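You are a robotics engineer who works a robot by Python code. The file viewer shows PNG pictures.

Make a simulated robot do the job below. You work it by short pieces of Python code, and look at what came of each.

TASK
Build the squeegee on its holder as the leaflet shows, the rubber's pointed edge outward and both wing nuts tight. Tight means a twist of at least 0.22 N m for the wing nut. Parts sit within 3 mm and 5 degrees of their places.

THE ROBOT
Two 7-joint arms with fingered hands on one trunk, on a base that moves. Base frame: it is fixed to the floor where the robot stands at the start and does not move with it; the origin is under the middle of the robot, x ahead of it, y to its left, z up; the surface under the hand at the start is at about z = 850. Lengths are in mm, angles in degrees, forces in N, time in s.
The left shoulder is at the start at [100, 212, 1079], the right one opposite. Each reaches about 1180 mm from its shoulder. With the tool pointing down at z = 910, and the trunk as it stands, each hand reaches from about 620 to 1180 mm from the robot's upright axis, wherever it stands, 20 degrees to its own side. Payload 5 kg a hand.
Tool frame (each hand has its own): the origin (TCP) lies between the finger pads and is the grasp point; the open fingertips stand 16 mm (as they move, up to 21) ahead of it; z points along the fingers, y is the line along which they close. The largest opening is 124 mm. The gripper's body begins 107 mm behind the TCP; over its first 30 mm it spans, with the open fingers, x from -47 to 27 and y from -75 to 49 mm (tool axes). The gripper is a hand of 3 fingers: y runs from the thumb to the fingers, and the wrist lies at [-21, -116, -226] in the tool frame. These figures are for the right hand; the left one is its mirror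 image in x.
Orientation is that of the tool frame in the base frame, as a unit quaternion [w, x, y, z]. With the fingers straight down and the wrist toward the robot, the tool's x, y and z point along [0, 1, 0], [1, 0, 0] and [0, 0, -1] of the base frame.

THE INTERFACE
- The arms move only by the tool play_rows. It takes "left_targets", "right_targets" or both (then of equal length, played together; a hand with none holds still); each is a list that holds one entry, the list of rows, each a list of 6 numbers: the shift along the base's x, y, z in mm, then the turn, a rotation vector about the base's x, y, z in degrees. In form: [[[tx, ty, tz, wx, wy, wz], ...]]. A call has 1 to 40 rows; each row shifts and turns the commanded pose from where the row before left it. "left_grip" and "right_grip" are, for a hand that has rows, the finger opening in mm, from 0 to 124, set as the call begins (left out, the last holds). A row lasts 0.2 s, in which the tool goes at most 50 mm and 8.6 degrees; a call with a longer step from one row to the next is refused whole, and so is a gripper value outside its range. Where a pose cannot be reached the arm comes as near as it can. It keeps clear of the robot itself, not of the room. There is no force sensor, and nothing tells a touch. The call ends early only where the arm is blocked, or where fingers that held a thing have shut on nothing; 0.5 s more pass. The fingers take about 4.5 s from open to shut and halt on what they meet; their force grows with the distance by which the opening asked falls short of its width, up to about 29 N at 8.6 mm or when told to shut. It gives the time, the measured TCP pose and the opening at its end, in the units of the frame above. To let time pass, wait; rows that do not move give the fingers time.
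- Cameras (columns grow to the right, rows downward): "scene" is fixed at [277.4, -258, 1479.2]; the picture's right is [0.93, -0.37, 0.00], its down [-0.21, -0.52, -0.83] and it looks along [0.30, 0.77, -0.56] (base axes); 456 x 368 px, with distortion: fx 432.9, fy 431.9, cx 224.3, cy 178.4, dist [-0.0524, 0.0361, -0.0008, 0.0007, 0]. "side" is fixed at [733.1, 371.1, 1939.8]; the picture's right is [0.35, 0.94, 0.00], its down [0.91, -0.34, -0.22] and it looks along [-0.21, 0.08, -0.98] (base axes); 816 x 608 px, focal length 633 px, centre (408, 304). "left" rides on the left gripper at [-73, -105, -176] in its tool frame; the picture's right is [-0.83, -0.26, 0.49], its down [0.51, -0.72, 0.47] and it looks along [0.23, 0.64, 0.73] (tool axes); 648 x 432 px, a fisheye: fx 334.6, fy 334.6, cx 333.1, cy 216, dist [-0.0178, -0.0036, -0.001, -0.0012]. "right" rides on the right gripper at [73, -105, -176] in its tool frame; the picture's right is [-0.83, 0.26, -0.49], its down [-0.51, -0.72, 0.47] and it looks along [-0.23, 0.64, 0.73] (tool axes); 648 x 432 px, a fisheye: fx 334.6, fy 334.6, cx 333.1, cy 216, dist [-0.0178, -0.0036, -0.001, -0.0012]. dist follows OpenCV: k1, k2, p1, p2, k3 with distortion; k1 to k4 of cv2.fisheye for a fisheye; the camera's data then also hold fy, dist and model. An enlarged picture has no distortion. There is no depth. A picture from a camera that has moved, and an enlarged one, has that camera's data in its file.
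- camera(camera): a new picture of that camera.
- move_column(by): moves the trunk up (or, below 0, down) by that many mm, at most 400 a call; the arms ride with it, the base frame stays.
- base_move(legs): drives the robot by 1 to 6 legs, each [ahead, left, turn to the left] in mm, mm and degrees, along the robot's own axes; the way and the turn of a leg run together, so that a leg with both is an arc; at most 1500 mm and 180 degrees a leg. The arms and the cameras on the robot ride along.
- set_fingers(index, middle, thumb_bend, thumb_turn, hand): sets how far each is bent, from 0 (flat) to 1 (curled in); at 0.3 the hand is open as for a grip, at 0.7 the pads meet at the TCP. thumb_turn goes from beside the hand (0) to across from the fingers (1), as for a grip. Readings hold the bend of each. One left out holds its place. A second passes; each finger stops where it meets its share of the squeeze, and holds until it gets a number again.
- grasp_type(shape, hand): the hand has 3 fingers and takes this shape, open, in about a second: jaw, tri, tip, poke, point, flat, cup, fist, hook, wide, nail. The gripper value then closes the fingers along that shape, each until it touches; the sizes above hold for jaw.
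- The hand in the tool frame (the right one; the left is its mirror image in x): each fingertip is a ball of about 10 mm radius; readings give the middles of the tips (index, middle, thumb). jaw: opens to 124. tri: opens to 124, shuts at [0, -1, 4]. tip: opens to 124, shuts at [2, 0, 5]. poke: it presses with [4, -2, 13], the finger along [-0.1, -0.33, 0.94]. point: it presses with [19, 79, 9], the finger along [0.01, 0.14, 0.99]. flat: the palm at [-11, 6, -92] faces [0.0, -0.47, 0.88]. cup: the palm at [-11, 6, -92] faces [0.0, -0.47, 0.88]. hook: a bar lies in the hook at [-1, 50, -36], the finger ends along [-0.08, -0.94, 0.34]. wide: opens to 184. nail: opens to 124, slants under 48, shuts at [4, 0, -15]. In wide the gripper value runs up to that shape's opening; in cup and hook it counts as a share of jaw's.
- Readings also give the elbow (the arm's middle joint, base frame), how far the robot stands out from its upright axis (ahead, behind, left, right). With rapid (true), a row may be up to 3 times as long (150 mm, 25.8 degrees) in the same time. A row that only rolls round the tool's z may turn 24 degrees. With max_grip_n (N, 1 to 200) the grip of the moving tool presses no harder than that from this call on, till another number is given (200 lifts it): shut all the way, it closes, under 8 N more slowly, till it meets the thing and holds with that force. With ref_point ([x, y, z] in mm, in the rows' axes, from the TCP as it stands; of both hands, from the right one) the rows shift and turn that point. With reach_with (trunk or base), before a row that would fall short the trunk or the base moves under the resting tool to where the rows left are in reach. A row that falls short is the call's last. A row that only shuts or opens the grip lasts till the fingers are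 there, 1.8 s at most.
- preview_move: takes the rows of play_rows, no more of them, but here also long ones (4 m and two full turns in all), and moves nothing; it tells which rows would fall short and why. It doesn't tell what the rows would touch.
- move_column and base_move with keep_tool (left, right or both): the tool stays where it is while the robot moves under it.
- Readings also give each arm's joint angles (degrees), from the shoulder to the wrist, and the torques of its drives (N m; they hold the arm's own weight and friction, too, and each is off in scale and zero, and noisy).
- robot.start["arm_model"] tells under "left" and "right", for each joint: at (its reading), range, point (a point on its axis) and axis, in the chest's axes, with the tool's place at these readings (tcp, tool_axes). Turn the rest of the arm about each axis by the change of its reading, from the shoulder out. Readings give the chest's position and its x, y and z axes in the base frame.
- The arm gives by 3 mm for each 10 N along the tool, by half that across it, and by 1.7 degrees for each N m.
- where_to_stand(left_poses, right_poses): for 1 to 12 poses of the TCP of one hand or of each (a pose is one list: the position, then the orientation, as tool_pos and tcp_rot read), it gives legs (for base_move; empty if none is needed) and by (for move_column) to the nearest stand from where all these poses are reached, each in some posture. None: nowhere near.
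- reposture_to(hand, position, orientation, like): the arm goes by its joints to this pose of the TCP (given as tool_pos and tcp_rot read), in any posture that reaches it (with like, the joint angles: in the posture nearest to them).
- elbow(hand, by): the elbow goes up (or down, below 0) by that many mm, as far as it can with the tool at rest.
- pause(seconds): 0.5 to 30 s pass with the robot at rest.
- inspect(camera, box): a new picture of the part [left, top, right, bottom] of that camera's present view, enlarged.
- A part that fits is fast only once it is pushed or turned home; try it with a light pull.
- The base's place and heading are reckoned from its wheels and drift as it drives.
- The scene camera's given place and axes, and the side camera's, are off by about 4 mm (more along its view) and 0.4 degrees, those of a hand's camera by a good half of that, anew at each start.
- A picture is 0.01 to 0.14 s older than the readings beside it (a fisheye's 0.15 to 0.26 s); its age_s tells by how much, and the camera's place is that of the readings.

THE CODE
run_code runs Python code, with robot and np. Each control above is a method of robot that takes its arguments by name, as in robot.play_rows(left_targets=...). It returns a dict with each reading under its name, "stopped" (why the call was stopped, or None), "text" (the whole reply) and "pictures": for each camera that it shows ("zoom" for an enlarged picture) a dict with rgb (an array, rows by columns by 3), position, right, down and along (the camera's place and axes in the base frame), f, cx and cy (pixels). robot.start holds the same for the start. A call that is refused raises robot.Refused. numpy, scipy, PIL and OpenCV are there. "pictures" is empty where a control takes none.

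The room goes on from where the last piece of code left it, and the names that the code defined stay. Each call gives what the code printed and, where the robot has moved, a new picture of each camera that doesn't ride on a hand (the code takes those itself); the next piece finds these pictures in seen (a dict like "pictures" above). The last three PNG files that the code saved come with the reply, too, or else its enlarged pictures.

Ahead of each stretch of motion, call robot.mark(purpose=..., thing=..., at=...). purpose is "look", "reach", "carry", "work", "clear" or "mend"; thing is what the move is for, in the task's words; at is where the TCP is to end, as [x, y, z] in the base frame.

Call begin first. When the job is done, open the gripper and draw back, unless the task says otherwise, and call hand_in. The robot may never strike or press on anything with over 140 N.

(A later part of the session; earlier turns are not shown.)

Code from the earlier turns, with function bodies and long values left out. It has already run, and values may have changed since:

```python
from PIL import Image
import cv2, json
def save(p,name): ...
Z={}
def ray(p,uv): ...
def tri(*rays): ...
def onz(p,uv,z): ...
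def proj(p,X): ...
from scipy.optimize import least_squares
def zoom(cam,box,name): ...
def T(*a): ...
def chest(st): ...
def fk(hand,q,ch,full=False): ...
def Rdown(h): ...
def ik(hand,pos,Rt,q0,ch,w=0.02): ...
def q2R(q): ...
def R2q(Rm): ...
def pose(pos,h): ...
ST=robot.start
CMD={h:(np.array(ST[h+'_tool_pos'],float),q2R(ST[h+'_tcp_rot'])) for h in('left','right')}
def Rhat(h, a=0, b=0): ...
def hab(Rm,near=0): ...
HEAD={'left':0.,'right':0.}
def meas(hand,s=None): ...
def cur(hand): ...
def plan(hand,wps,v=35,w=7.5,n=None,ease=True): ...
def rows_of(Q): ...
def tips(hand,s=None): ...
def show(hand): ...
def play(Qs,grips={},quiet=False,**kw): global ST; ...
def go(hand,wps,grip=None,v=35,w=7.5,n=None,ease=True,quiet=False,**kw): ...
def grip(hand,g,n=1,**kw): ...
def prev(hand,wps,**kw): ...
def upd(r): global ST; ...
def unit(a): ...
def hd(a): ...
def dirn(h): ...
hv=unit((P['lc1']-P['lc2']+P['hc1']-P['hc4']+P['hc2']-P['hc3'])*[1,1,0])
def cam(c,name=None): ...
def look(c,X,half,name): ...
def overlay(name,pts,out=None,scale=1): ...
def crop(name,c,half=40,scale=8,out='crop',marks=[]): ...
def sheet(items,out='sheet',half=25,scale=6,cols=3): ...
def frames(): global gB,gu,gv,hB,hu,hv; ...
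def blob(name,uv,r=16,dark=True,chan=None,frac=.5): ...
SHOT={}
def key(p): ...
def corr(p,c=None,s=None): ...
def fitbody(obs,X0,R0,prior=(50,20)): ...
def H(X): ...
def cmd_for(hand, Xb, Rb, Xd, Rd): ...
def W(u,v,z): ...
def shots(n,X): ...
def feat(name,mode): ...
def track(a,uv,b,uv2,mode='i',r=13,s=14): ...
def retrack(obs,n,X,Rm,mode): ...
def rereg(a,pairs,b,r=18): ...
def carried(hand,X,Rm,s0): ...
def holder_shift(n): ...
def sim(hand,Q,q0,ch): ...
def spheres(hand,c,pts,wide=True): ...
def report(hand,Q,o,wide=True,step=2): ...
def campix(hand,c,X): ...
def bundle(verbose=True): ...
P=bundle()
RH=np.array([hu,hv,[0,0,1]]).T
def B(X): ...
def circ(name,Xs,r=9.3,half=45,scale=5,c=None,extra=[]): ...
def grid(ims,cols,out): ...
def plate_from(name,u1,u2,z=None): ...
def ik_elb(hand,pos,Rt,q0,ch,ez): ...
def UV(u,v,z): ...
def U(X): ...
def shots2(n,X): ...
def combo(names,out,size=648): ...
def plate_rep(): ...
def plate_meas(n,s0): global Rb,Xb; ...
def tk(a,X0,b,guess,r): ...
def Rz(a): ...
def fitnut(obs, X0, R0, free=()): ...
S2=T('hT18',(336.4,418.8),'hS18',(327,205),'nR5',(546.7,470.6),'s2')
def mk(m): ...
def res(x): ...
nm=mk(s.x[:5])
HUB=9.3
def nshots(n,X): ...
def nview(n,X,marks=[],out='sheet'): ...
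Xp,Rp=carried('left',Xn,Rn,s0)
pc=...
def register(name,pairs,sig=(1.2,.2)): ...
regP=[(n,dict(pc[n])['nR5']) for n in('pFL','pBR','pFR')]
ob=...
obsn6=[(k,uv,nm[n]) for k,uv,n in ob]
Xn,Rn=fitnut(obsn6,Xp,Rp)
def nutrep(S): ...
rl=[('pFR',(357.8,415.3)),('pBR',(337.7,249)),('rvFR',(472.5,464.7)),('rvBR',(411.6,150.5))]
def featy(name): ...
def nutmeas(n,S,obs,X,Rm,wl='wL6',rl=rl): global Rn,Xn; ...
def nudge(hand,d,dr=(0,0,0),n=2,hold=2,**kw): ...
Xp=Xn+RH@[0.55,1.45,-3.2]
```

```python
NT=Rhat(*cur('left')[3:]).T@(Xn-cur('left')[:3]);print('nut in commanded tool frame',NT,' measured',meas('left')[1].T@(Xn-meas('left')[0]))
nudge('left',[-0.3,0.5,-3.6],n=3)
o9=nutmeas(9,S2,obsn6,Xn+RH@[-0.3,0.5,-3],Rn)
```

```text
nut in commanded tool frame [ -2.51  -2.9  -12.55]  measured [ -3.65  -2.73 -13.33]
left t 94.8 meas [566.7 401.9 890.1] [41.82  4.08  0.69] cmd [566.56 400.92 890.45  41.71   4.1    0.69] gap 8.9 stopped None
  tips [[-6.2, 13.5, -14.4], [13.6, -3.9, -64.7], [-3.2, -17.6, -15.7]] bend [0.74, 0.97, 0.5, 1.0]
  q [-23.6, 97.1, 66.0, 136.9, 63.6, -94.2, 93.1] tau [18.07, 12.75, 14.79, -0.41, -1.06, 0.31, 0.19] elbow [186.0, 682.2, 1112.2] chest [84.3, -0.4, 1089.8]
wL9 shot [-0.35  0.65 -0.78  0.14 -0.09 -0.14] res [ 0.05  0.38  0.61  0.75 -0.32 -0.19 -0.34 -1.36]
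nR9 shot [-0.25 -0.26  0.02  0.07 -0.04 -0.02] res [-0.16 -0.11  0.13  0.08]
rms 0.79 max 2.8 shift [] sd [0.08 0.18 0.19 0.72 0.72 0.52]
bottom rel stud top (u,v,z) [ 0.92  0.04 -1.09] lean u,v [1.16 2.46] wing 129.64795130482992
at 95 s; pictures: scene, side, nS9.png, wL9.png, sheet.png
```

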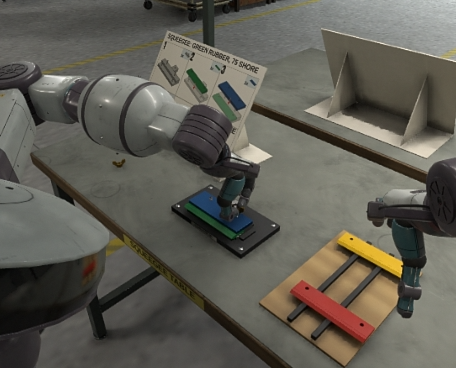

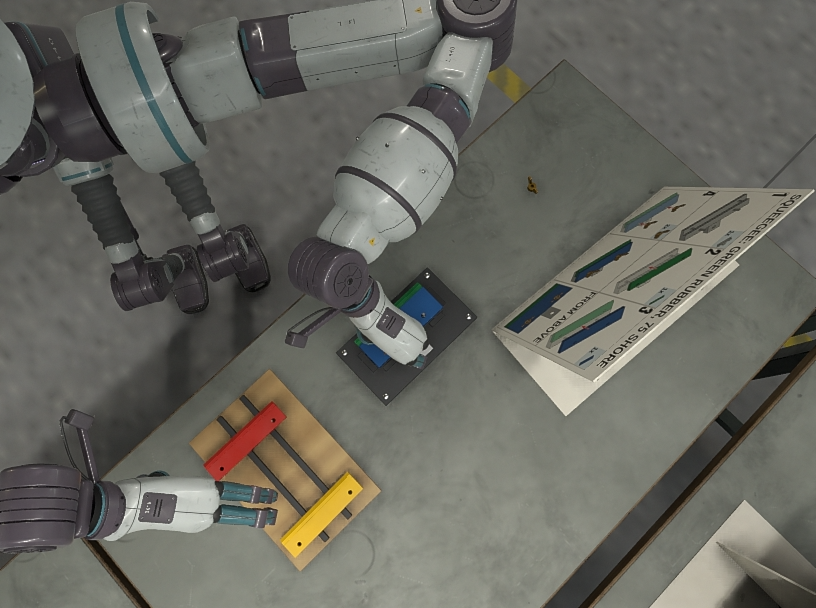

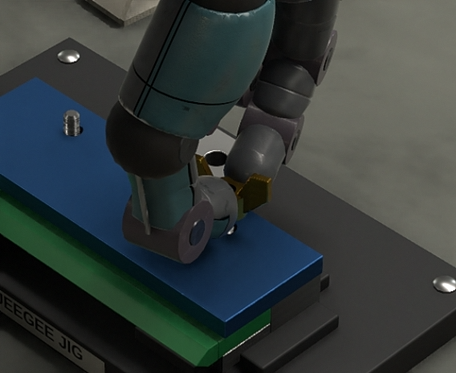

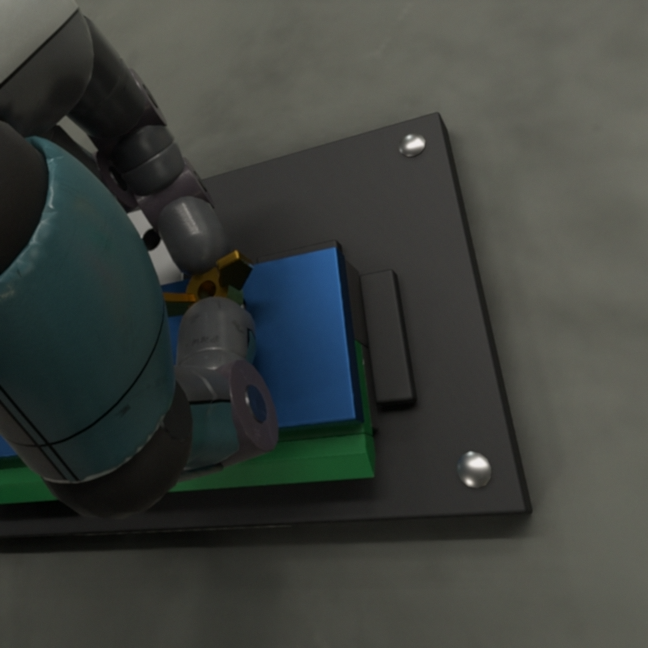

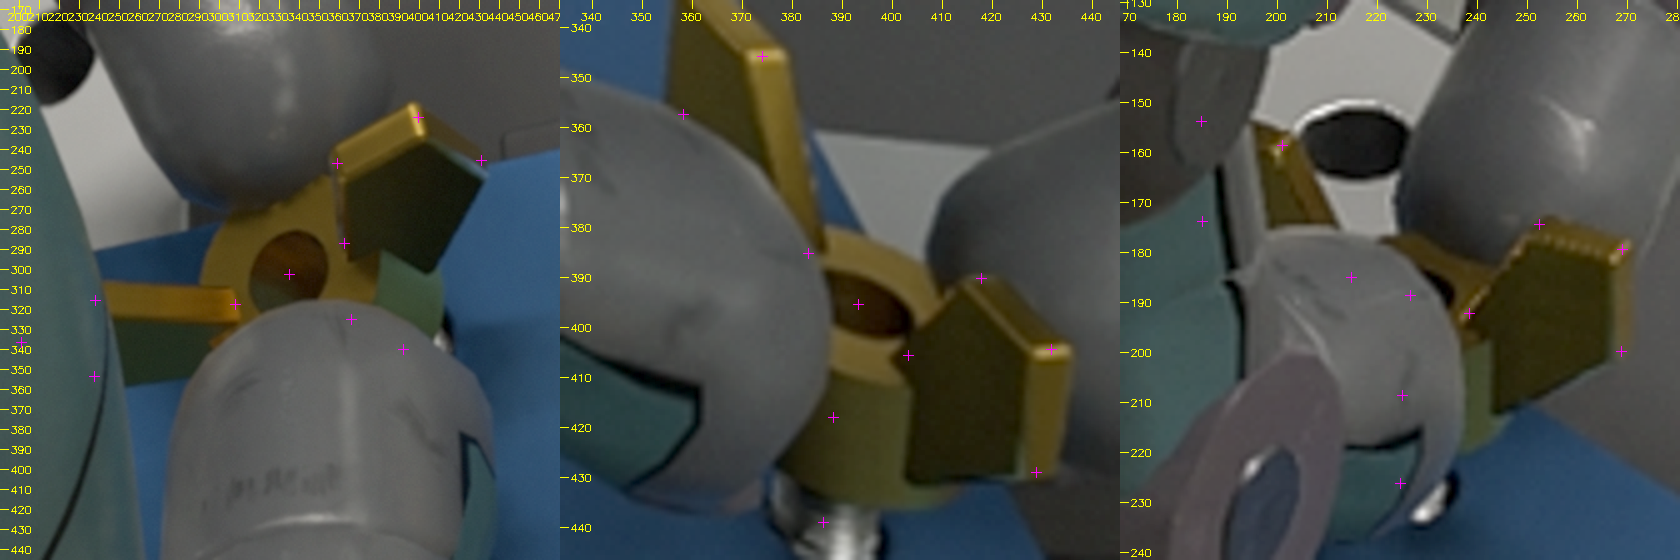

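```python
NT=np.array([-3.3,-2.6,-13.])
def turnQ(hand,angs,dzs,NT,d=None):
    c=cur(hand);piv=c[:3]+Rhat(*c[3:])@NT;Q=[c]
    for i,(a,dz) in enumerate(zip(angs,dzs)):
        h=c[3:]+[a,0,0];Q.append(np.r_[piv+[0,0,dz]+(0 if d is None else RH@np.array(d[i],float))-Rhat(*h)@NT,h])
    return np.array(Q)
robot.mark(purpose='work',thing='wing nut',at=cur('left')[:3].tolist())
angs=[0,0,-3,-9,-17,-25,-32,-37,-40,-40,-40];dz=[-.2,-.6]+[-.8]*9
Q=turnQ('left',angs,dz,NT,[[-.9,0,0]]*11)
play({'left':Q})
nshots(10,S2+[0,0,10]);look('left',S2-hv*25,130,'wL10');rereg('nR5',regP[1:],'nR10',r=12)
Xp=S2+[0,0,HUB-1.5];Rp=Rz(129.5-40)
nview(10,S2+[0,0,10],[S2,S2-[0,0,8.1]]+[Xp+Rp@np.array(m) for m in nm.values()])
```

```text
left t 97.1 meas [568.1 400.  889.4] [2.06 4.12 0.97] cmd [568.35 400.38 889.65   1.71   4.1    0.69] gap 7.2 stopped None
  tips [[-5.6, 11.9, -14.8], [13.6, -4.1, -67.5], [-3.3, -16.0, -16.7]] bend [0.74, 0.99, 0.5, 1.0]
  q [-20.6, 88.4, 64.7, 134.6, 70.3, -73.7, 47.4] tau [13.25, 14.81, 13.91, 0.26, -0.32, 0.87, 0.13] elbow [121.5, 693.0, 1074.8] chest [84.3, -0.5, 1089.8]
nR10 shot [-0.24 -0.26  0.15  0.07 -0.03 -0.04] res [-0.23 -0.14  0.19  0.11]
at 97 s; pictures: scene, side, nS10.png, wL10.png, sheet.png
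```

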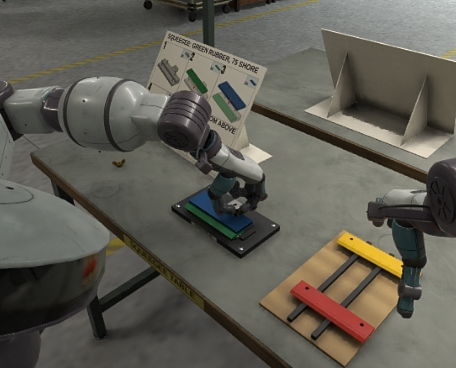

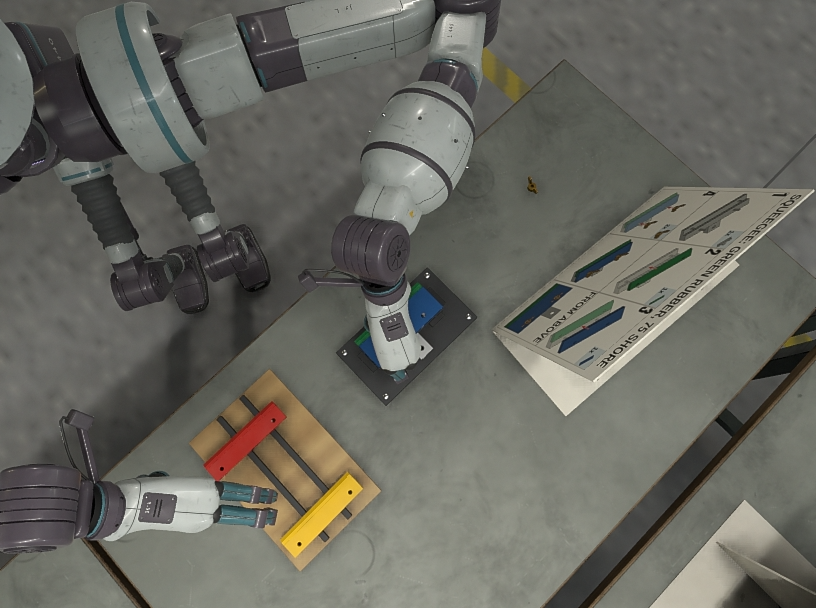

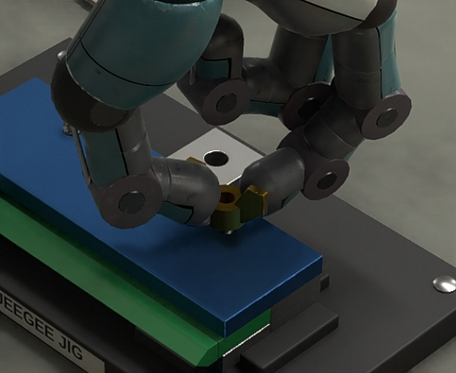

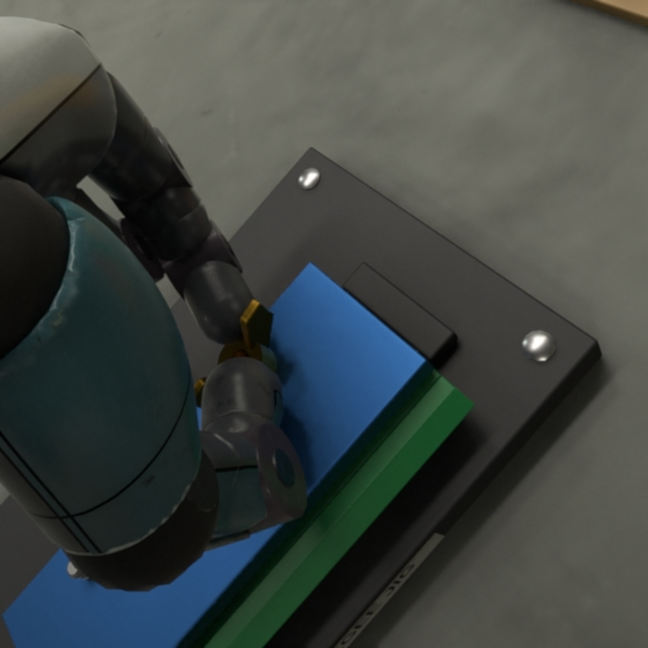

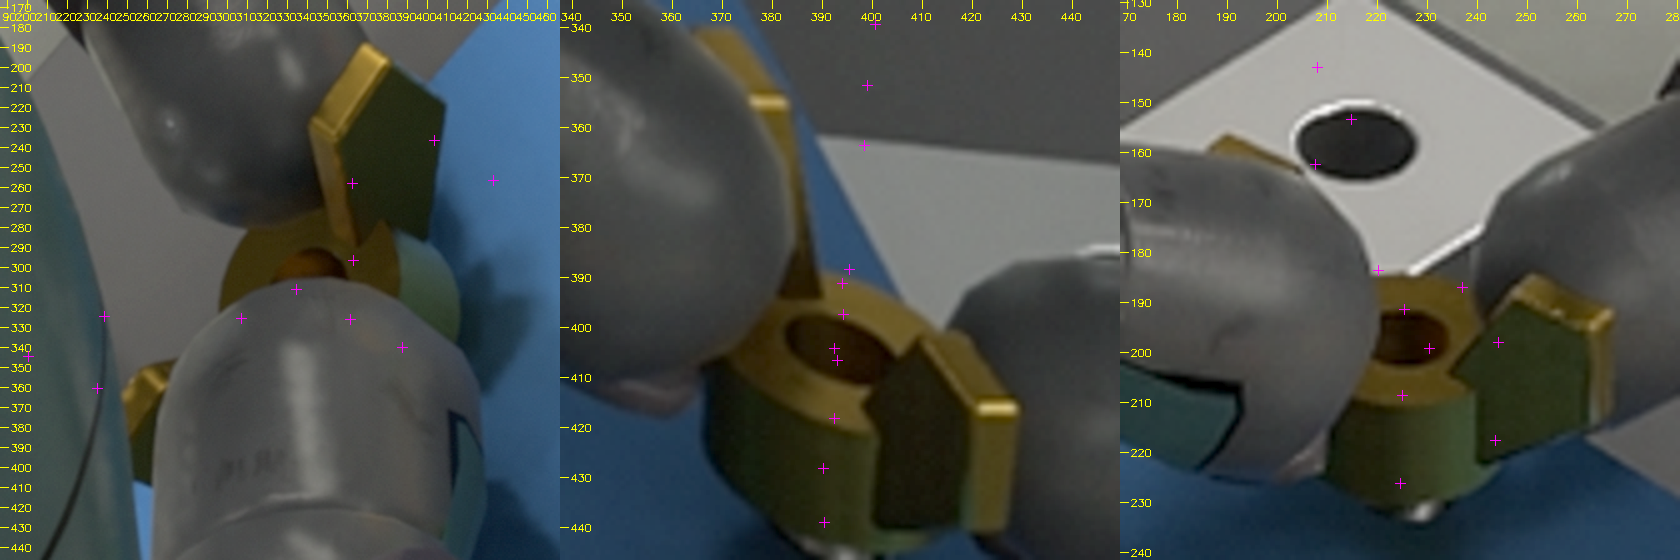

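```python
ob=[('nR10',(425,416),'bo'),('nR10',(413,402),'bi'),('nR10',(423,440),'bl'),('nR10',(393.5,404),'c'),('nR10',(379,355),'ai'),('nR10',(368,341),'ao'),('nR10',(386,394),'ar'),('nS10',(265,193),'bo'),('nS10',(249.5,186.5),'bi'),('nS10',(265,214),'bl'),('nS10',(226.5,197.3),'c'),
('nL10',(375,192),'bo'),('nL10',(348,230),'bi'),('nL10',(360,287),'br')]
rl10=[('pBR',(309,263)),('pFR',(429,361)),('rvFR',(539,345)),('rvBR',(309.5,178))];register('wL10',rl10)
Xn,Rn=fitnut([(k,uv,nm[n]) for k,uv,n in ob],Xp,Rz(120));nutrep(S2)
print((tips('left')[[0,2]]-Xn)@Rn)
```

```text
wL10 shot [ 0.27 -0.23 -0.3  -0.08 -0.01  0.16] res [ 2.41 -1.19 -0.8  -0.33  0.47  0.85 -1.4   0.56]
rms 0.83 max 2.1 shift [] sd [0.09 0.18 0.14 0.54 0.71 0.33]
bottom rel stud top (u,v,z) [ 0.02 -0.28 -3.96] lean u,v [0.24 0.44] wing 121.99210142646437
[[ -9.96 -10.65   2.12]
 [  5.8   12.24   6.05]]
at 97 s; pictures: none, as the robot has not moved
```

```python
def prof(N,r=3):
    wt=np.minimum(1,np.minimum(np.arange(1,N+1),np.arange(N,0,-1))/r);return np.r_[0,np.cumsum(wt)]/wt.sum()
def twist(hand,da,dz,NT,tilt=None,w=8,d=(0,0,0),hold=2):
    c=cur(hand);piv=c[:3]+Rhat(*c[3:])@NT;N=int(np.ceil(abs(da)/w))+2;Q=[]
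    for s in list(prof(N))+[1]*hold:
        k=min(1,s*3);h=c[3:]+[da*s,0,0]
        if tilt is not None:h[1:]=c[4:]*(1-k)+np.array(tilt)*k
        Q.append(np.r_[piv+[0,0,dz*s]+RH@np.array(d,float)*k-Rhat(*h)@NT,h])
    return np.array(Q)
NT=np.array([-4.0,-2.3,-13.])
Q=twist('left',-150,-0.6,NT,(0,0),d=(0,0,-1.3))
print(robot.preview_move(left_targets=[rows_of(Q)])['text'])
robot.mark(purpose='work',thing='wing nut',at=Q[-1][:3].tolist())
play({'left':Q})
nshots(11,S2+[0,0,10]);look('left',S2-hv*25,130,'wL11');rereg('nR5',regP[1:],'nR11',r=12)
Xp=S2+[0,0,HUB-4.5];Rp=Rz(122-150)
nview(11,S2+[0,0,10],[S2,S2-[0,0,8.1]]+[Xp+Rp@np.array(m) for m in nm.values()])
```

```text
every row is in reach
left fingertips at the last pose, as now bent (base frame): [[553.0, 391.0, 902.0], [577.0, 384.0, 956.0], [579.0, 403.0, 905.0]]
left t 101.8 meas [566.  392.5 889.6] [-148.15    0.21    0.14] cmd [ 567.26  391.58  887.84 -148.29    0.      0.  ] gap 8.8 stopped None
  tips [[-6.2, 11.1, -15.1], [13.6, -4.1, -67.5], [-3.6, -17.5, -17.3]] bend [0.75, 0.99, 0.5, 1.0]
  q [-30.2, 110.4, 65.7, 104.9, 130.8, -100.9, -112.9] tau [26.06, 12.0, 14.5, 0.6, 1.17, 0.41, 0.09] elbow [288.6, 649.0, 1142.2] chest [84.3, -0.4, 1091.3]
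nR11 shot [-0.25 -0.18 -0.16  0.07 -0.05 -0.02] res [-0.04 -0.11  0.02  0.09]
at 102 s; pictures: scene, side, nS11.png, wL11.png, sheet.png
```

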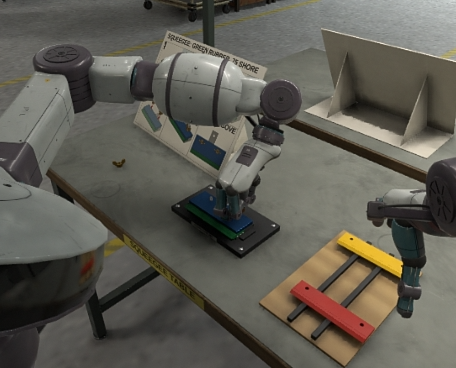

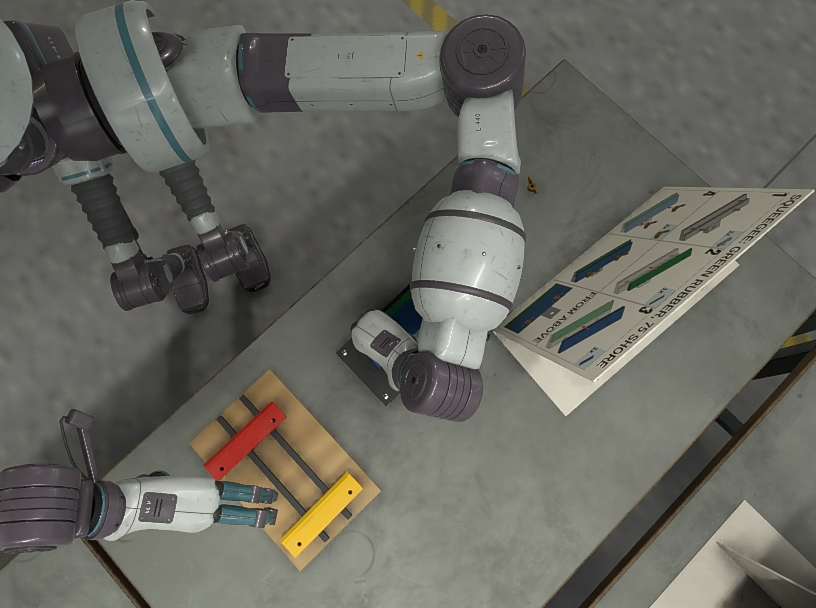

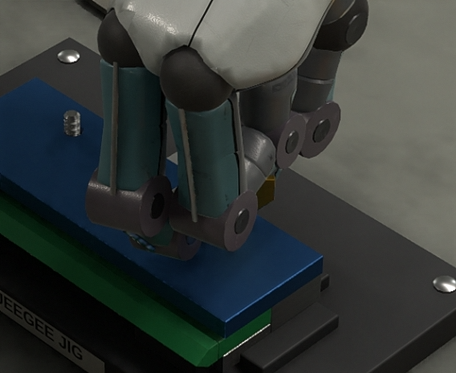

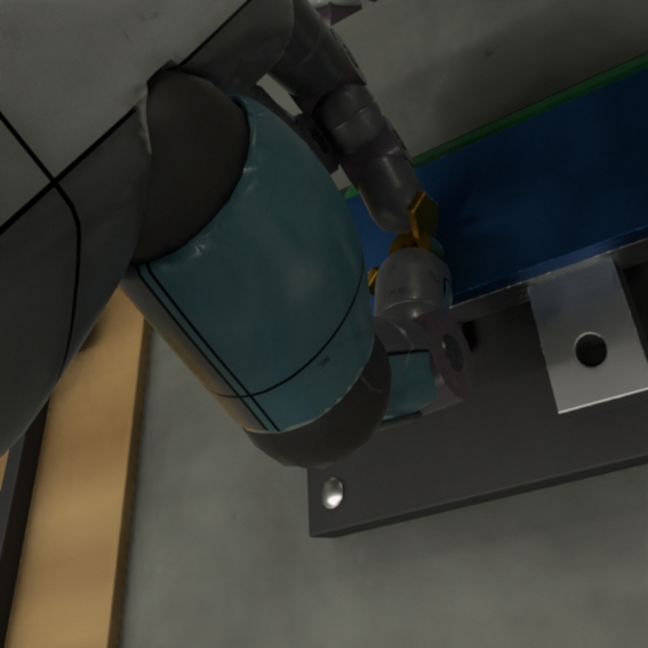

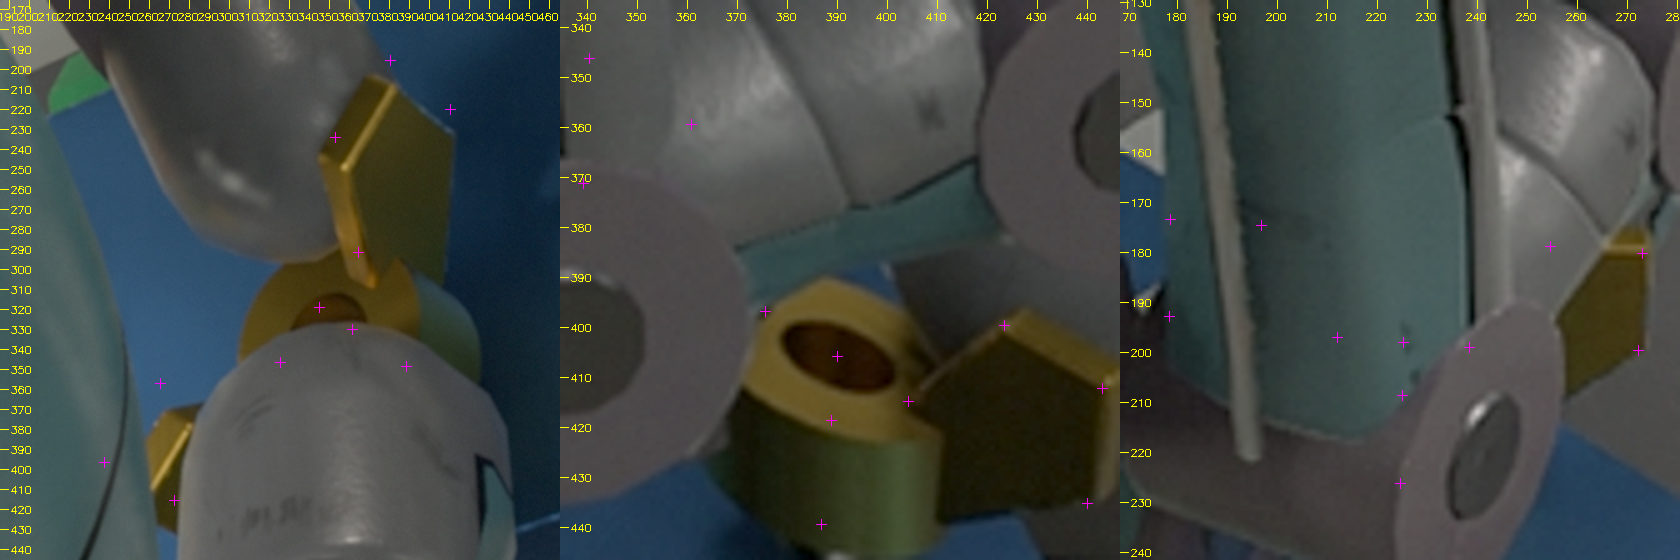

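```python
ob=[('nR11',(390.3,405.7),'c'),('nR11',(425.5,398),'ai'),('nR11',(446,410),'ao'),('nS11',(274,177.5),'ao')]
def axisfit(ob,S,z0,a0):
    def res(x):return np.concatenate([proj(corr(Z[k]),S+[0,0,HUB+x[0]]+Rz(x[1])@np.array(nm[n]))[0]-uv for k,uv,n in ob])
    s=least_squares(res,[z0,a0]);print('z,angle',s.x,'res',s.fun);return s.x
zA,aA=axisfit(ob,S2,-4.5,-28)
c=cur('left');hS=15.
ip=S2+dirn(aA+180+80)*17.5
t=ip-Rdown(hS)@[-2,55,0];t[2]=942
robot.mark(purpose='reach',thing='wing nut',at=[float(t[0]),float(t[1]),912.])
Q=plan('left',[c+np.r_[0,0,24,3,0,0],[c[0]-8,c[1]-2,936,c[3]+45],[*t,hS]],v=14,w=8)
Q=np.vstack([Q[:1],Q[:1],Q])
print(len(Q),robot.preview_move(left_targets=[rows_of(Q)])['text'])
play({'left':Q},{'left':90})
look('right',S2+[0,0,30],80,'hand18');look('scene',S2+[0,0,30],50,'hand18s')
```

```text
z,angle [ -4.49 -22.15] res [-0.37  0.07 -0.36  0.22 -0.27 -0.1  -0.96 -0.39]
27 left hand would fall short: row 24, 25 (row 24: joint 4 at its end (1 is at the shoulder); short by 3.0 mm and 4.0 degrees; the last pose is in reach with the trunk moved by -100.0 mm; with reach_with the robot looks for a place from which the rows are in reach)
left fingertips at the last pose, as now bent (base frame): [[516.0, 368.0, 957.0], [496.0, 383.0, 1010.0], [487.0, 363.0, 959.0]]
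left t 109.3 meas [512.6 374.2 941.9] [ 3.16  0.17 -0.16] cmd [503.83 370.46 942.    15.     0.     0.  ] gap 89.6 stopped None
  tips [[-0.6, 54.5, 5.0], [12.8, -3.8, -56.3], [-0.2, -56.3, 4.5]] bend [0.41, 0.93, 0.4, 0.99]
  q [-17.7, 83.5, 71.9, 143.8, 73.3, -80.1, 51.6] tau [10.82, 16.99, 13.2, -1.79, -0.67, 1.21, 0.17] elbow [91.7, 689.5, 1059.7] chest [84.5, -0.3, 1091.8]
at 109 s; pictures: scene, side, hand18.png, hand18s.png
```

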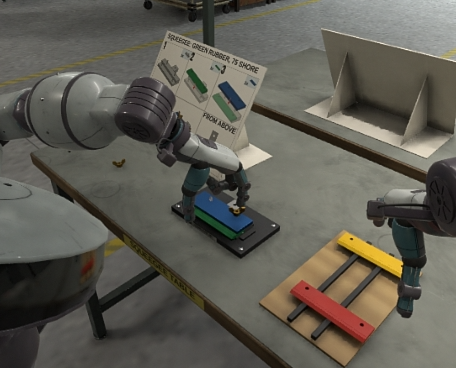

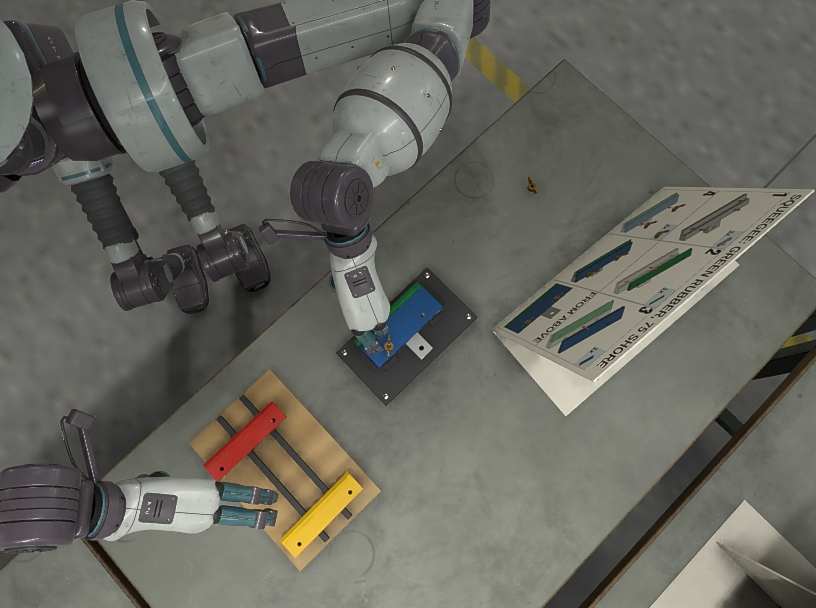

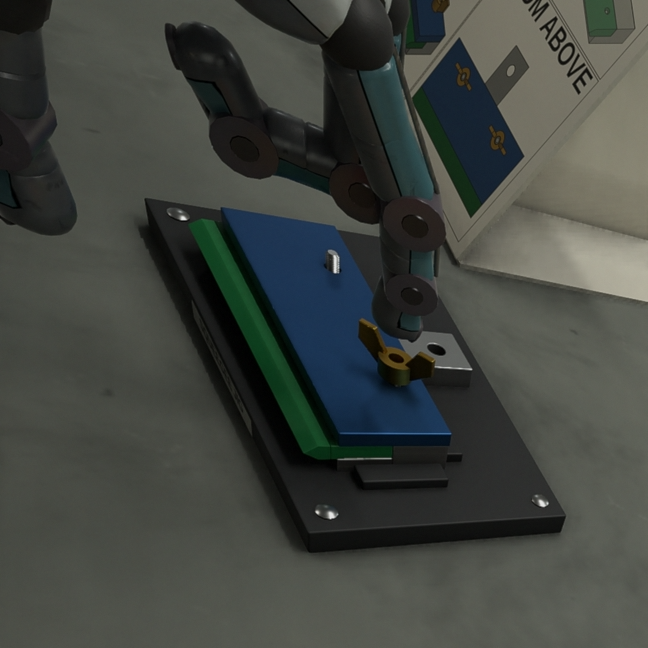

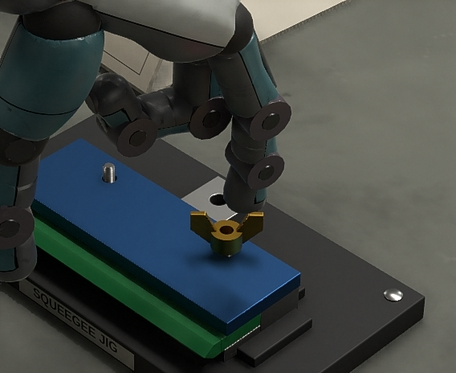

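```python
print(ST['text'][:600])
r=robot.preview_move(left_targets=[[[0,0,0,0,0,0]]]);print(r['text']);print(tips('left'))
for i in(23,24,25):print(Q[i],(np.array(ST['left_fingertips'])@Rhat(*Q[i][3:]).T+Q[i][:3])[[0,2]].round(0).tolist())
def nutpolys():
    t=np.linspace(0,2*np.pi,32,endpoint=False)
    hub=np.array([[7.5*np.cos(a),7.5*np.sin(a),z] for a in t for z in(0,-HUB)])
    w=[(16.7,9.6),(10.2,9.6),(4.7,0),(5.5,-8.3),(16.7,.8)]
    return [hub]+[np.array([[s*a,b,z] for a,z in w for b in(-1.25,1.25)]) for s in(1,-1)]
NP=nutpolys()
def yel(name):
    im=np.asarray(Z[name]['rgb']).astype(np.float32);return np.clip((((im[...,0]+im[...,1])/2-im[...,2])/(im.max(2)+8)-.12)/.2,0,1)
def nutmask(p,X,Rm,x0,y0,n,s=3):
    m=np.zeros((n*s,n*s),np.uint8)
    for poly in NP:
        uv=(proj(p,X+poly@Rm.T)-[x0,y0]+.5)*s-.5;cv2.fillConvexPoly(m,cv2.convexHull((uv*16).astype(np.int32)),255,cv2.LINE_8,4)
    return cv2.resize(m,(n,n),interpolation=cv2.INTER_AREA)/255.
def nutstate(names,S,zs=np.arange(-9,0,1.),angs=np.arange(0,180,6),out='sheet'):
    D=[]
    for k in names:
        p=corr(Z[k]);c=proj(p,S+[0,0,5])[0];sc=p['f']/((S-p['position'])@p['along']);h=int(sc*24)
        x0,y0=int(c[0])-h,int(c[1])-h;D.append((k,p,x0,y0,2*h,np.array(Image.fromarray(yel(k)).crop((x0,y0,x0+2*h,y0+2*h)))))
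    def cost(z,a):
        e=0
        for k,p,x0,y0,n,Y in D:
            m=nutmask(p,S+[0,0,HUB+z],Rz(a),x0,y0,n);d=Y-m;e+=(np.sum(np.maximum(d,0))+.4*np.sum(np.maximum(-d,0)))/n**2
        return e
    e,z,a=min((cost(z,a),z,a) for z in zs for a in angs)
    for dz,da in((.3,2),(.1,.5)):e,z,a=min((cost(z+i*dz,a+j*da),z+i*dz,a+j*da) for i in range(-3,4) for j in range(-3,4))
    ims=[]
    for k,p,x0,y0,n,Y in D:
        im=crop(k,(x0+n//2,y0+n//2),n//2,3,None,[proj(p,S+[0,0,HUB+z]+Rz(a)@np.array(m))[0] for m in nm.values()]);ims.append(cv2.resize(im,(420,420)))
    grid(ims,len(ims),out);print('nut bottom rel stud top %.2f, wing %.1f, cost %.3f'%(z,a,e));return z,a
def allshots(n,S):
    nshots(n,S+[0,0,10]);look('side',S,68,'nT%d'%n)
    try:rereg('nR5',regP[1:],'nR%d'%n,r=12)
    except Exception as ex:print(ex)
allshots(12,S2)
zA,aA=nutstate(['nR12','nS12','nT12'],S2)
tp=tips('left')[0]
grid([circ('nL12',tp,9.5,110,2),circ('nR12',tp,9.5,55,4),circ('nS12',tp,9.5,55,4),circ('nT12',tp,9.5,55,4)],4,'s2')
```

```text
time: 109.3
left_tool_pos: [512.6, 374.2, 941.9]
left_tcp_rot: [0.0, 0.687, 0.726, -0.002]
left_finger_gap: 89.6
left_shape: nail
left_bend: [0.41, 0.93, 0.4, 0.99]
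left_fingertips: [[-0.6, 54.5, 5.0], [12.8, -3.8, -56.3], [-0.2, -56.3, 4.5]]
left_joint angles: [-17.7, 83.5, 71.9, 143.8, 73.3, -80.1, 51.6]
left_joint torques: [10.82, 16.99, 13.2, -1.79, -0.67, 1.21, 0.17]
left_elbow: [91.7, 689.5, 1059.7]
left hand out of reach, approached as far as the arm can: row 24 (row 24: joint 4 at its end (1 is at the shoulder); short by 4.0 mm and 4.0 degrees)
right_tool_pos: [690.4, 82.0, 995.2]
righ
every row is in reach
left fingertips at the last pose, as now bent (base frame): [[567.0, 378.0, 937.0], [508.0, 387.0, 999.0], [456.0, 371.0, 938.0]]
[[567.04 376.59 936.74]
 [508.25 386.93 998.18]
 [456.38 370.88 937.56]]
[514.09 374.19 941.9   -0.85   0.     0.  ] [[569.0, 373.0, 937.0], [458.0, 375.0, 937.0]]
[509.07 372.37 941.98   7.08   0.     0.  ] [[563.0, 378.0, 937.0], [453.0, 365.0, 937.0]]
[505.6  371.1  942.    12.36   0.     0.  ] [[559.0, 382.0, 937.0], [451.0, 359.0, 937.0]]
nR12 shot [-0.01  0.18 -0.36 -0.04 -0.03  0.03] res [ 0.24  0.14 -0.22 -0.12]
nut bottom rel stud top -4.30, wing 158.5, cost 0.033
at 109 s; pictures: scene, side, nT12.png, sheet.png, s2.png
```

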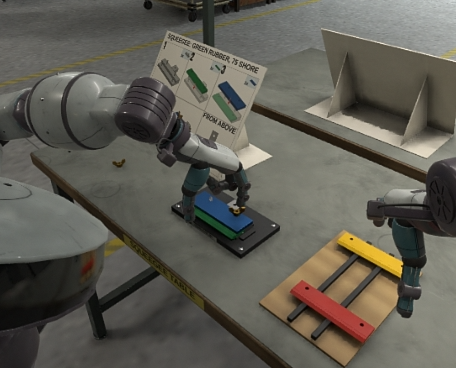

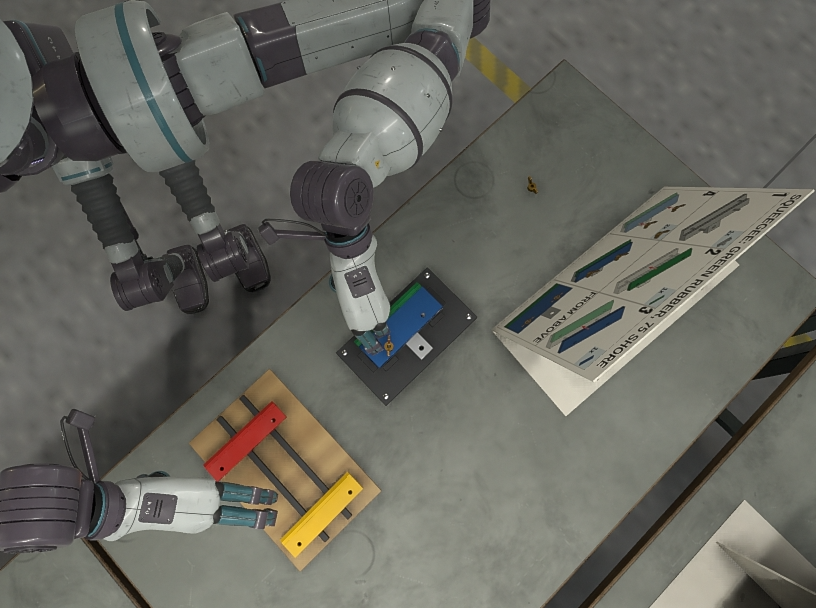

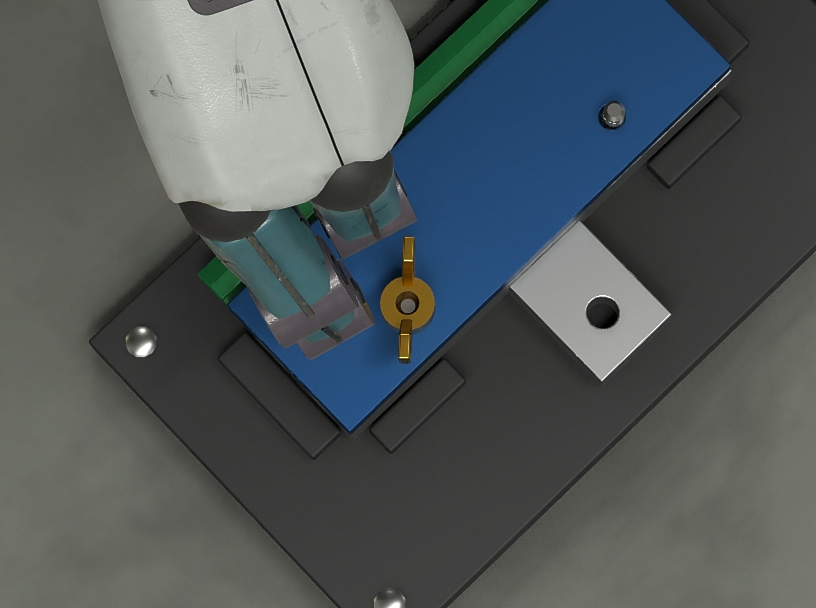

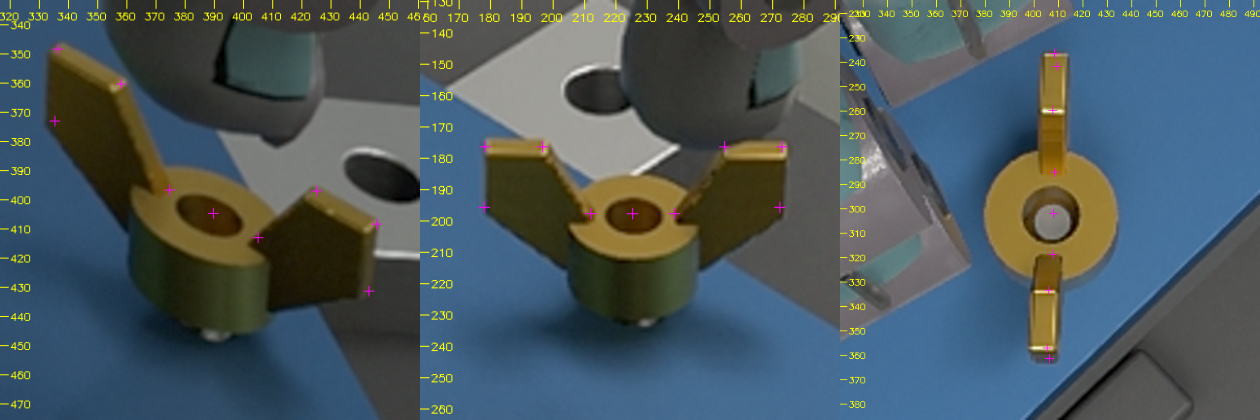

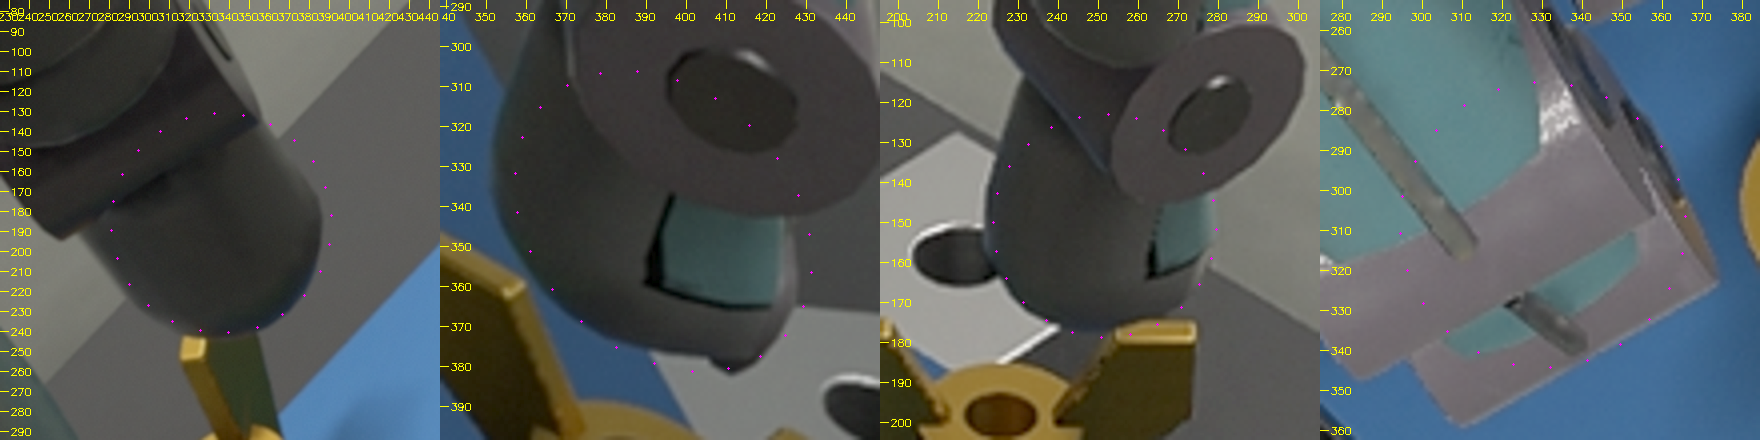

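```python
CMD['left']=(np.array([512.4,375.,942.1]),Rhat(3.6));HEAD['left']=3.6
TIP=np.array([-0.4,53.7,4.6]);hS=-22.
def tipcmd(S,ang,r,z,h=None):
    h=hS if h is None else h
    ip=S+dirn(ang)*r;ip[2]=z;return np.r_[ip-Rdown(h)@TIP,h,0,0]
def ok(hand,Q):
    t=robot.preview_move(**{hand+'_targets':[rows_of(Q)]})['text']
    assert t.startswith('every row is in reach'),t
def spinQ(S,a0,da,z0,dz,r=17.6,step=30):
    N=int(np.ceil(abs(da)/step))+1;s=prof(N,2)
    return np.array([tipcmd(S,a0+da*k,r,z0+dz*k) for k in list(s)+[1,1]])
a0=aA+85;z0=S2[2]+zA+HUB+5.6
Q1=plan('left',[tipcmd(S2,a0,19,z0+16),tipcmd(S2,a0,17.6,z0)],v=10,w=8)
ok('left',Q1)
robot.mark(purpose='reach',thing='wing nut',at=Q1[-1][:3].tolist())
play({'left':Q1});tp=meas('left')[0]+meas('left')[1]@TIP;print('tip r,ang,z',np.linalg.norm((tp-S2)[:2]),hd(tp-S2),tp[2],'want',a0,z0)
Q2=spinQ(S2,a0,-(47+360),z0,-1.0)
ok('left',Q2)
robot.mark(purpose='work',thing='wing nut',at=Q2[-1][:3].tolist())
play({'left':Q2});tp=meas('left')[0]+meas('left')[1]@TIP;print('tip r,ang,z',np.linalg.norm((tp-S2)[:2]),hd(tp-S2),tp[2])
aT=a0-407;zT=z0-1
allshots(13,S2);zB,aB=nutstate(['nR13','nS13','nT13'],S2)
```

```text
left t 111.3 meas [508.8 401.8 910.3] [-22.43   0.19  -0.29] cmd [509.29 402.32 910.94 -22.     0.     0.  ] gap 89.6 stopped None
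  tips [[-0.6, 54.5, 5.0], [12.8, -3.8, -56.3], [-0.2, -56.3, 4.5]] bend [0.41, 0.93, 0.4, 0.99]
  q [-20.2, 76.6, 69.7, 137.0, 85.9, -67.9, 13.8] tau [8.5, 16.56, 14.65, 0.54, -0.24, 1.63, 0.22] elbow [43.2, 685.6, 1026.4] chest [84.3, 0.5, 1093.5]
tip r,ang,z 18.70807437467039 -117.10879977116583 905.5228819272866 want 243.5 906.3386016717232
left t 114.8 meas [501.7 410.8 908.5] [-22.43   0.29  -0.22] cmd [500.27 413.07 909.94 -22.     0.     0.  ] gap 91.5 stopped None
  tips [[0.0, 53.6, 5.4], [12.8, -3.8, -56.3], [-0.2, -56.3, 4.5]] bend [0.41, 0.93, 0.4, 0.99]
  q [-22.1, 74.7, 72.6, 137.0, 87.3, -68.4, 11.5] tau [7.7, 15.17, 14.46, -1.03, -0.45, 1.0, 0.18] elbow [27.6, 684.2, 1018.4] chest [85.1, -0.9, 1088.8]
tip r,ang,z 17.399942678280446 -153.93584727907475 903.63317081905
nR13 shot [-0.01  0.11  0.07 -0.02  0.01 -0.02] res [-0.02 -0.01  0.01  0.02]
nut bottom rel stud top -5.30, wing 169.0, cost 0.075
at 115 s; pictures: scene, side, nS13.png, nT13.png, sheet.png
```

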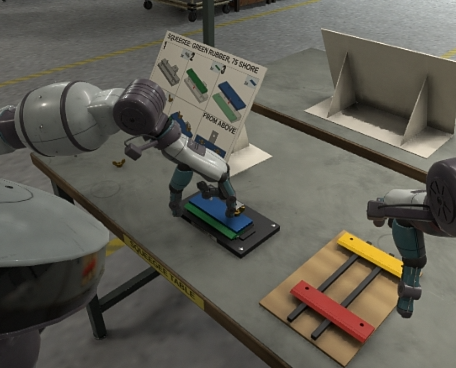

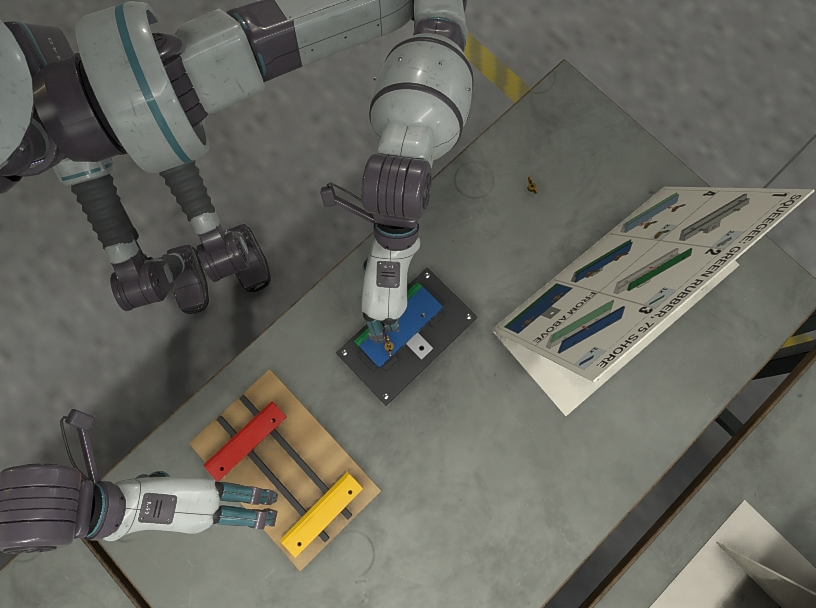

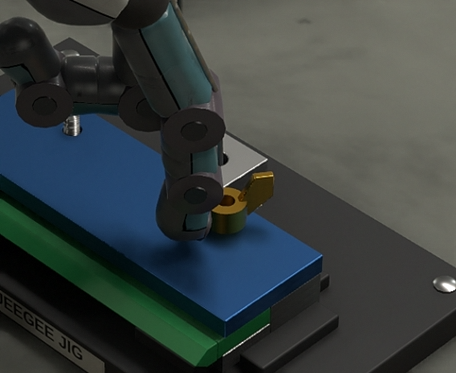

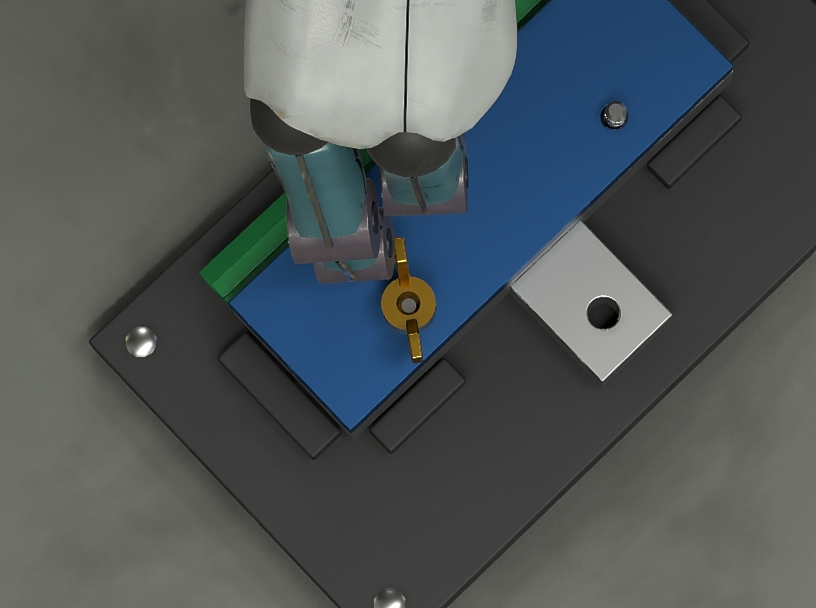

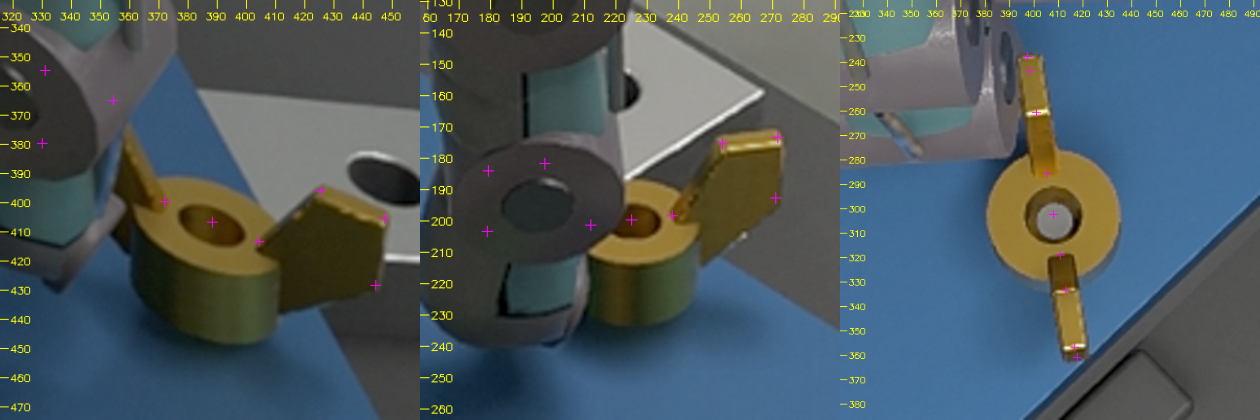

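```python
Q2=spinQ(S2,aT,-720,zT,-1.0);ok('left',Q2)
robot.mark(purpose='work',thing='wing nut',at=Q2[-1][:3].tolist())
play({'left':Q2});aT-=720;zT-=1
def tiprep(S):
    tp=meas('left')[0]+meas('left')[1]@TIP;print('tip r,ang,z',np.linalg.norm((tp-S)[:2]),hd(tp-S),tp[2],'cmd ang',(aT+180)%360-180)
tiprep(S2)
allshots(14,S2);zB,aB=nutstate(['nR14','nS14','nT14'],S2)
```

```text
left t 120.8 meas [501.9 411.2 908.5] [-22.43   0.29  -0.22] cmd [500.27 413.07 908.94 -22.     0.     0.  ] gap 89.0 stopped None
  tips [[-1.2, 52.6, 5.0], [12.8, -3.8, -56.3], [-0.2, -56.3, 4.5]] bend [0.42, 0.93, 0.4, 0.99]
  q [-19.3, 74.5, 69.5, 136.9, 86.6, -68.9, 11.4] tau [7.43, 16.83, 14.9, -0.64, -0.55, 1.23, 0.15] elbow [28.0, 683.2, 1017.3] chest [84.1, -1.1, 1095.0]
tip r,ang,z 17.046692596254783 -154.84824393797712 903.63317081905 cmd ang -163.5
nR14 shot [ 0.09  0.22  0.2  -0.01  0.05 -0.05] res [-0.02 -0.16  0.03  0.16]
nut bottom rel stud top -7.40, wing 168.0, cost 0.078
at 121 s; pictures: scene, side, nS14.png, nT14.png, sheet.png
```

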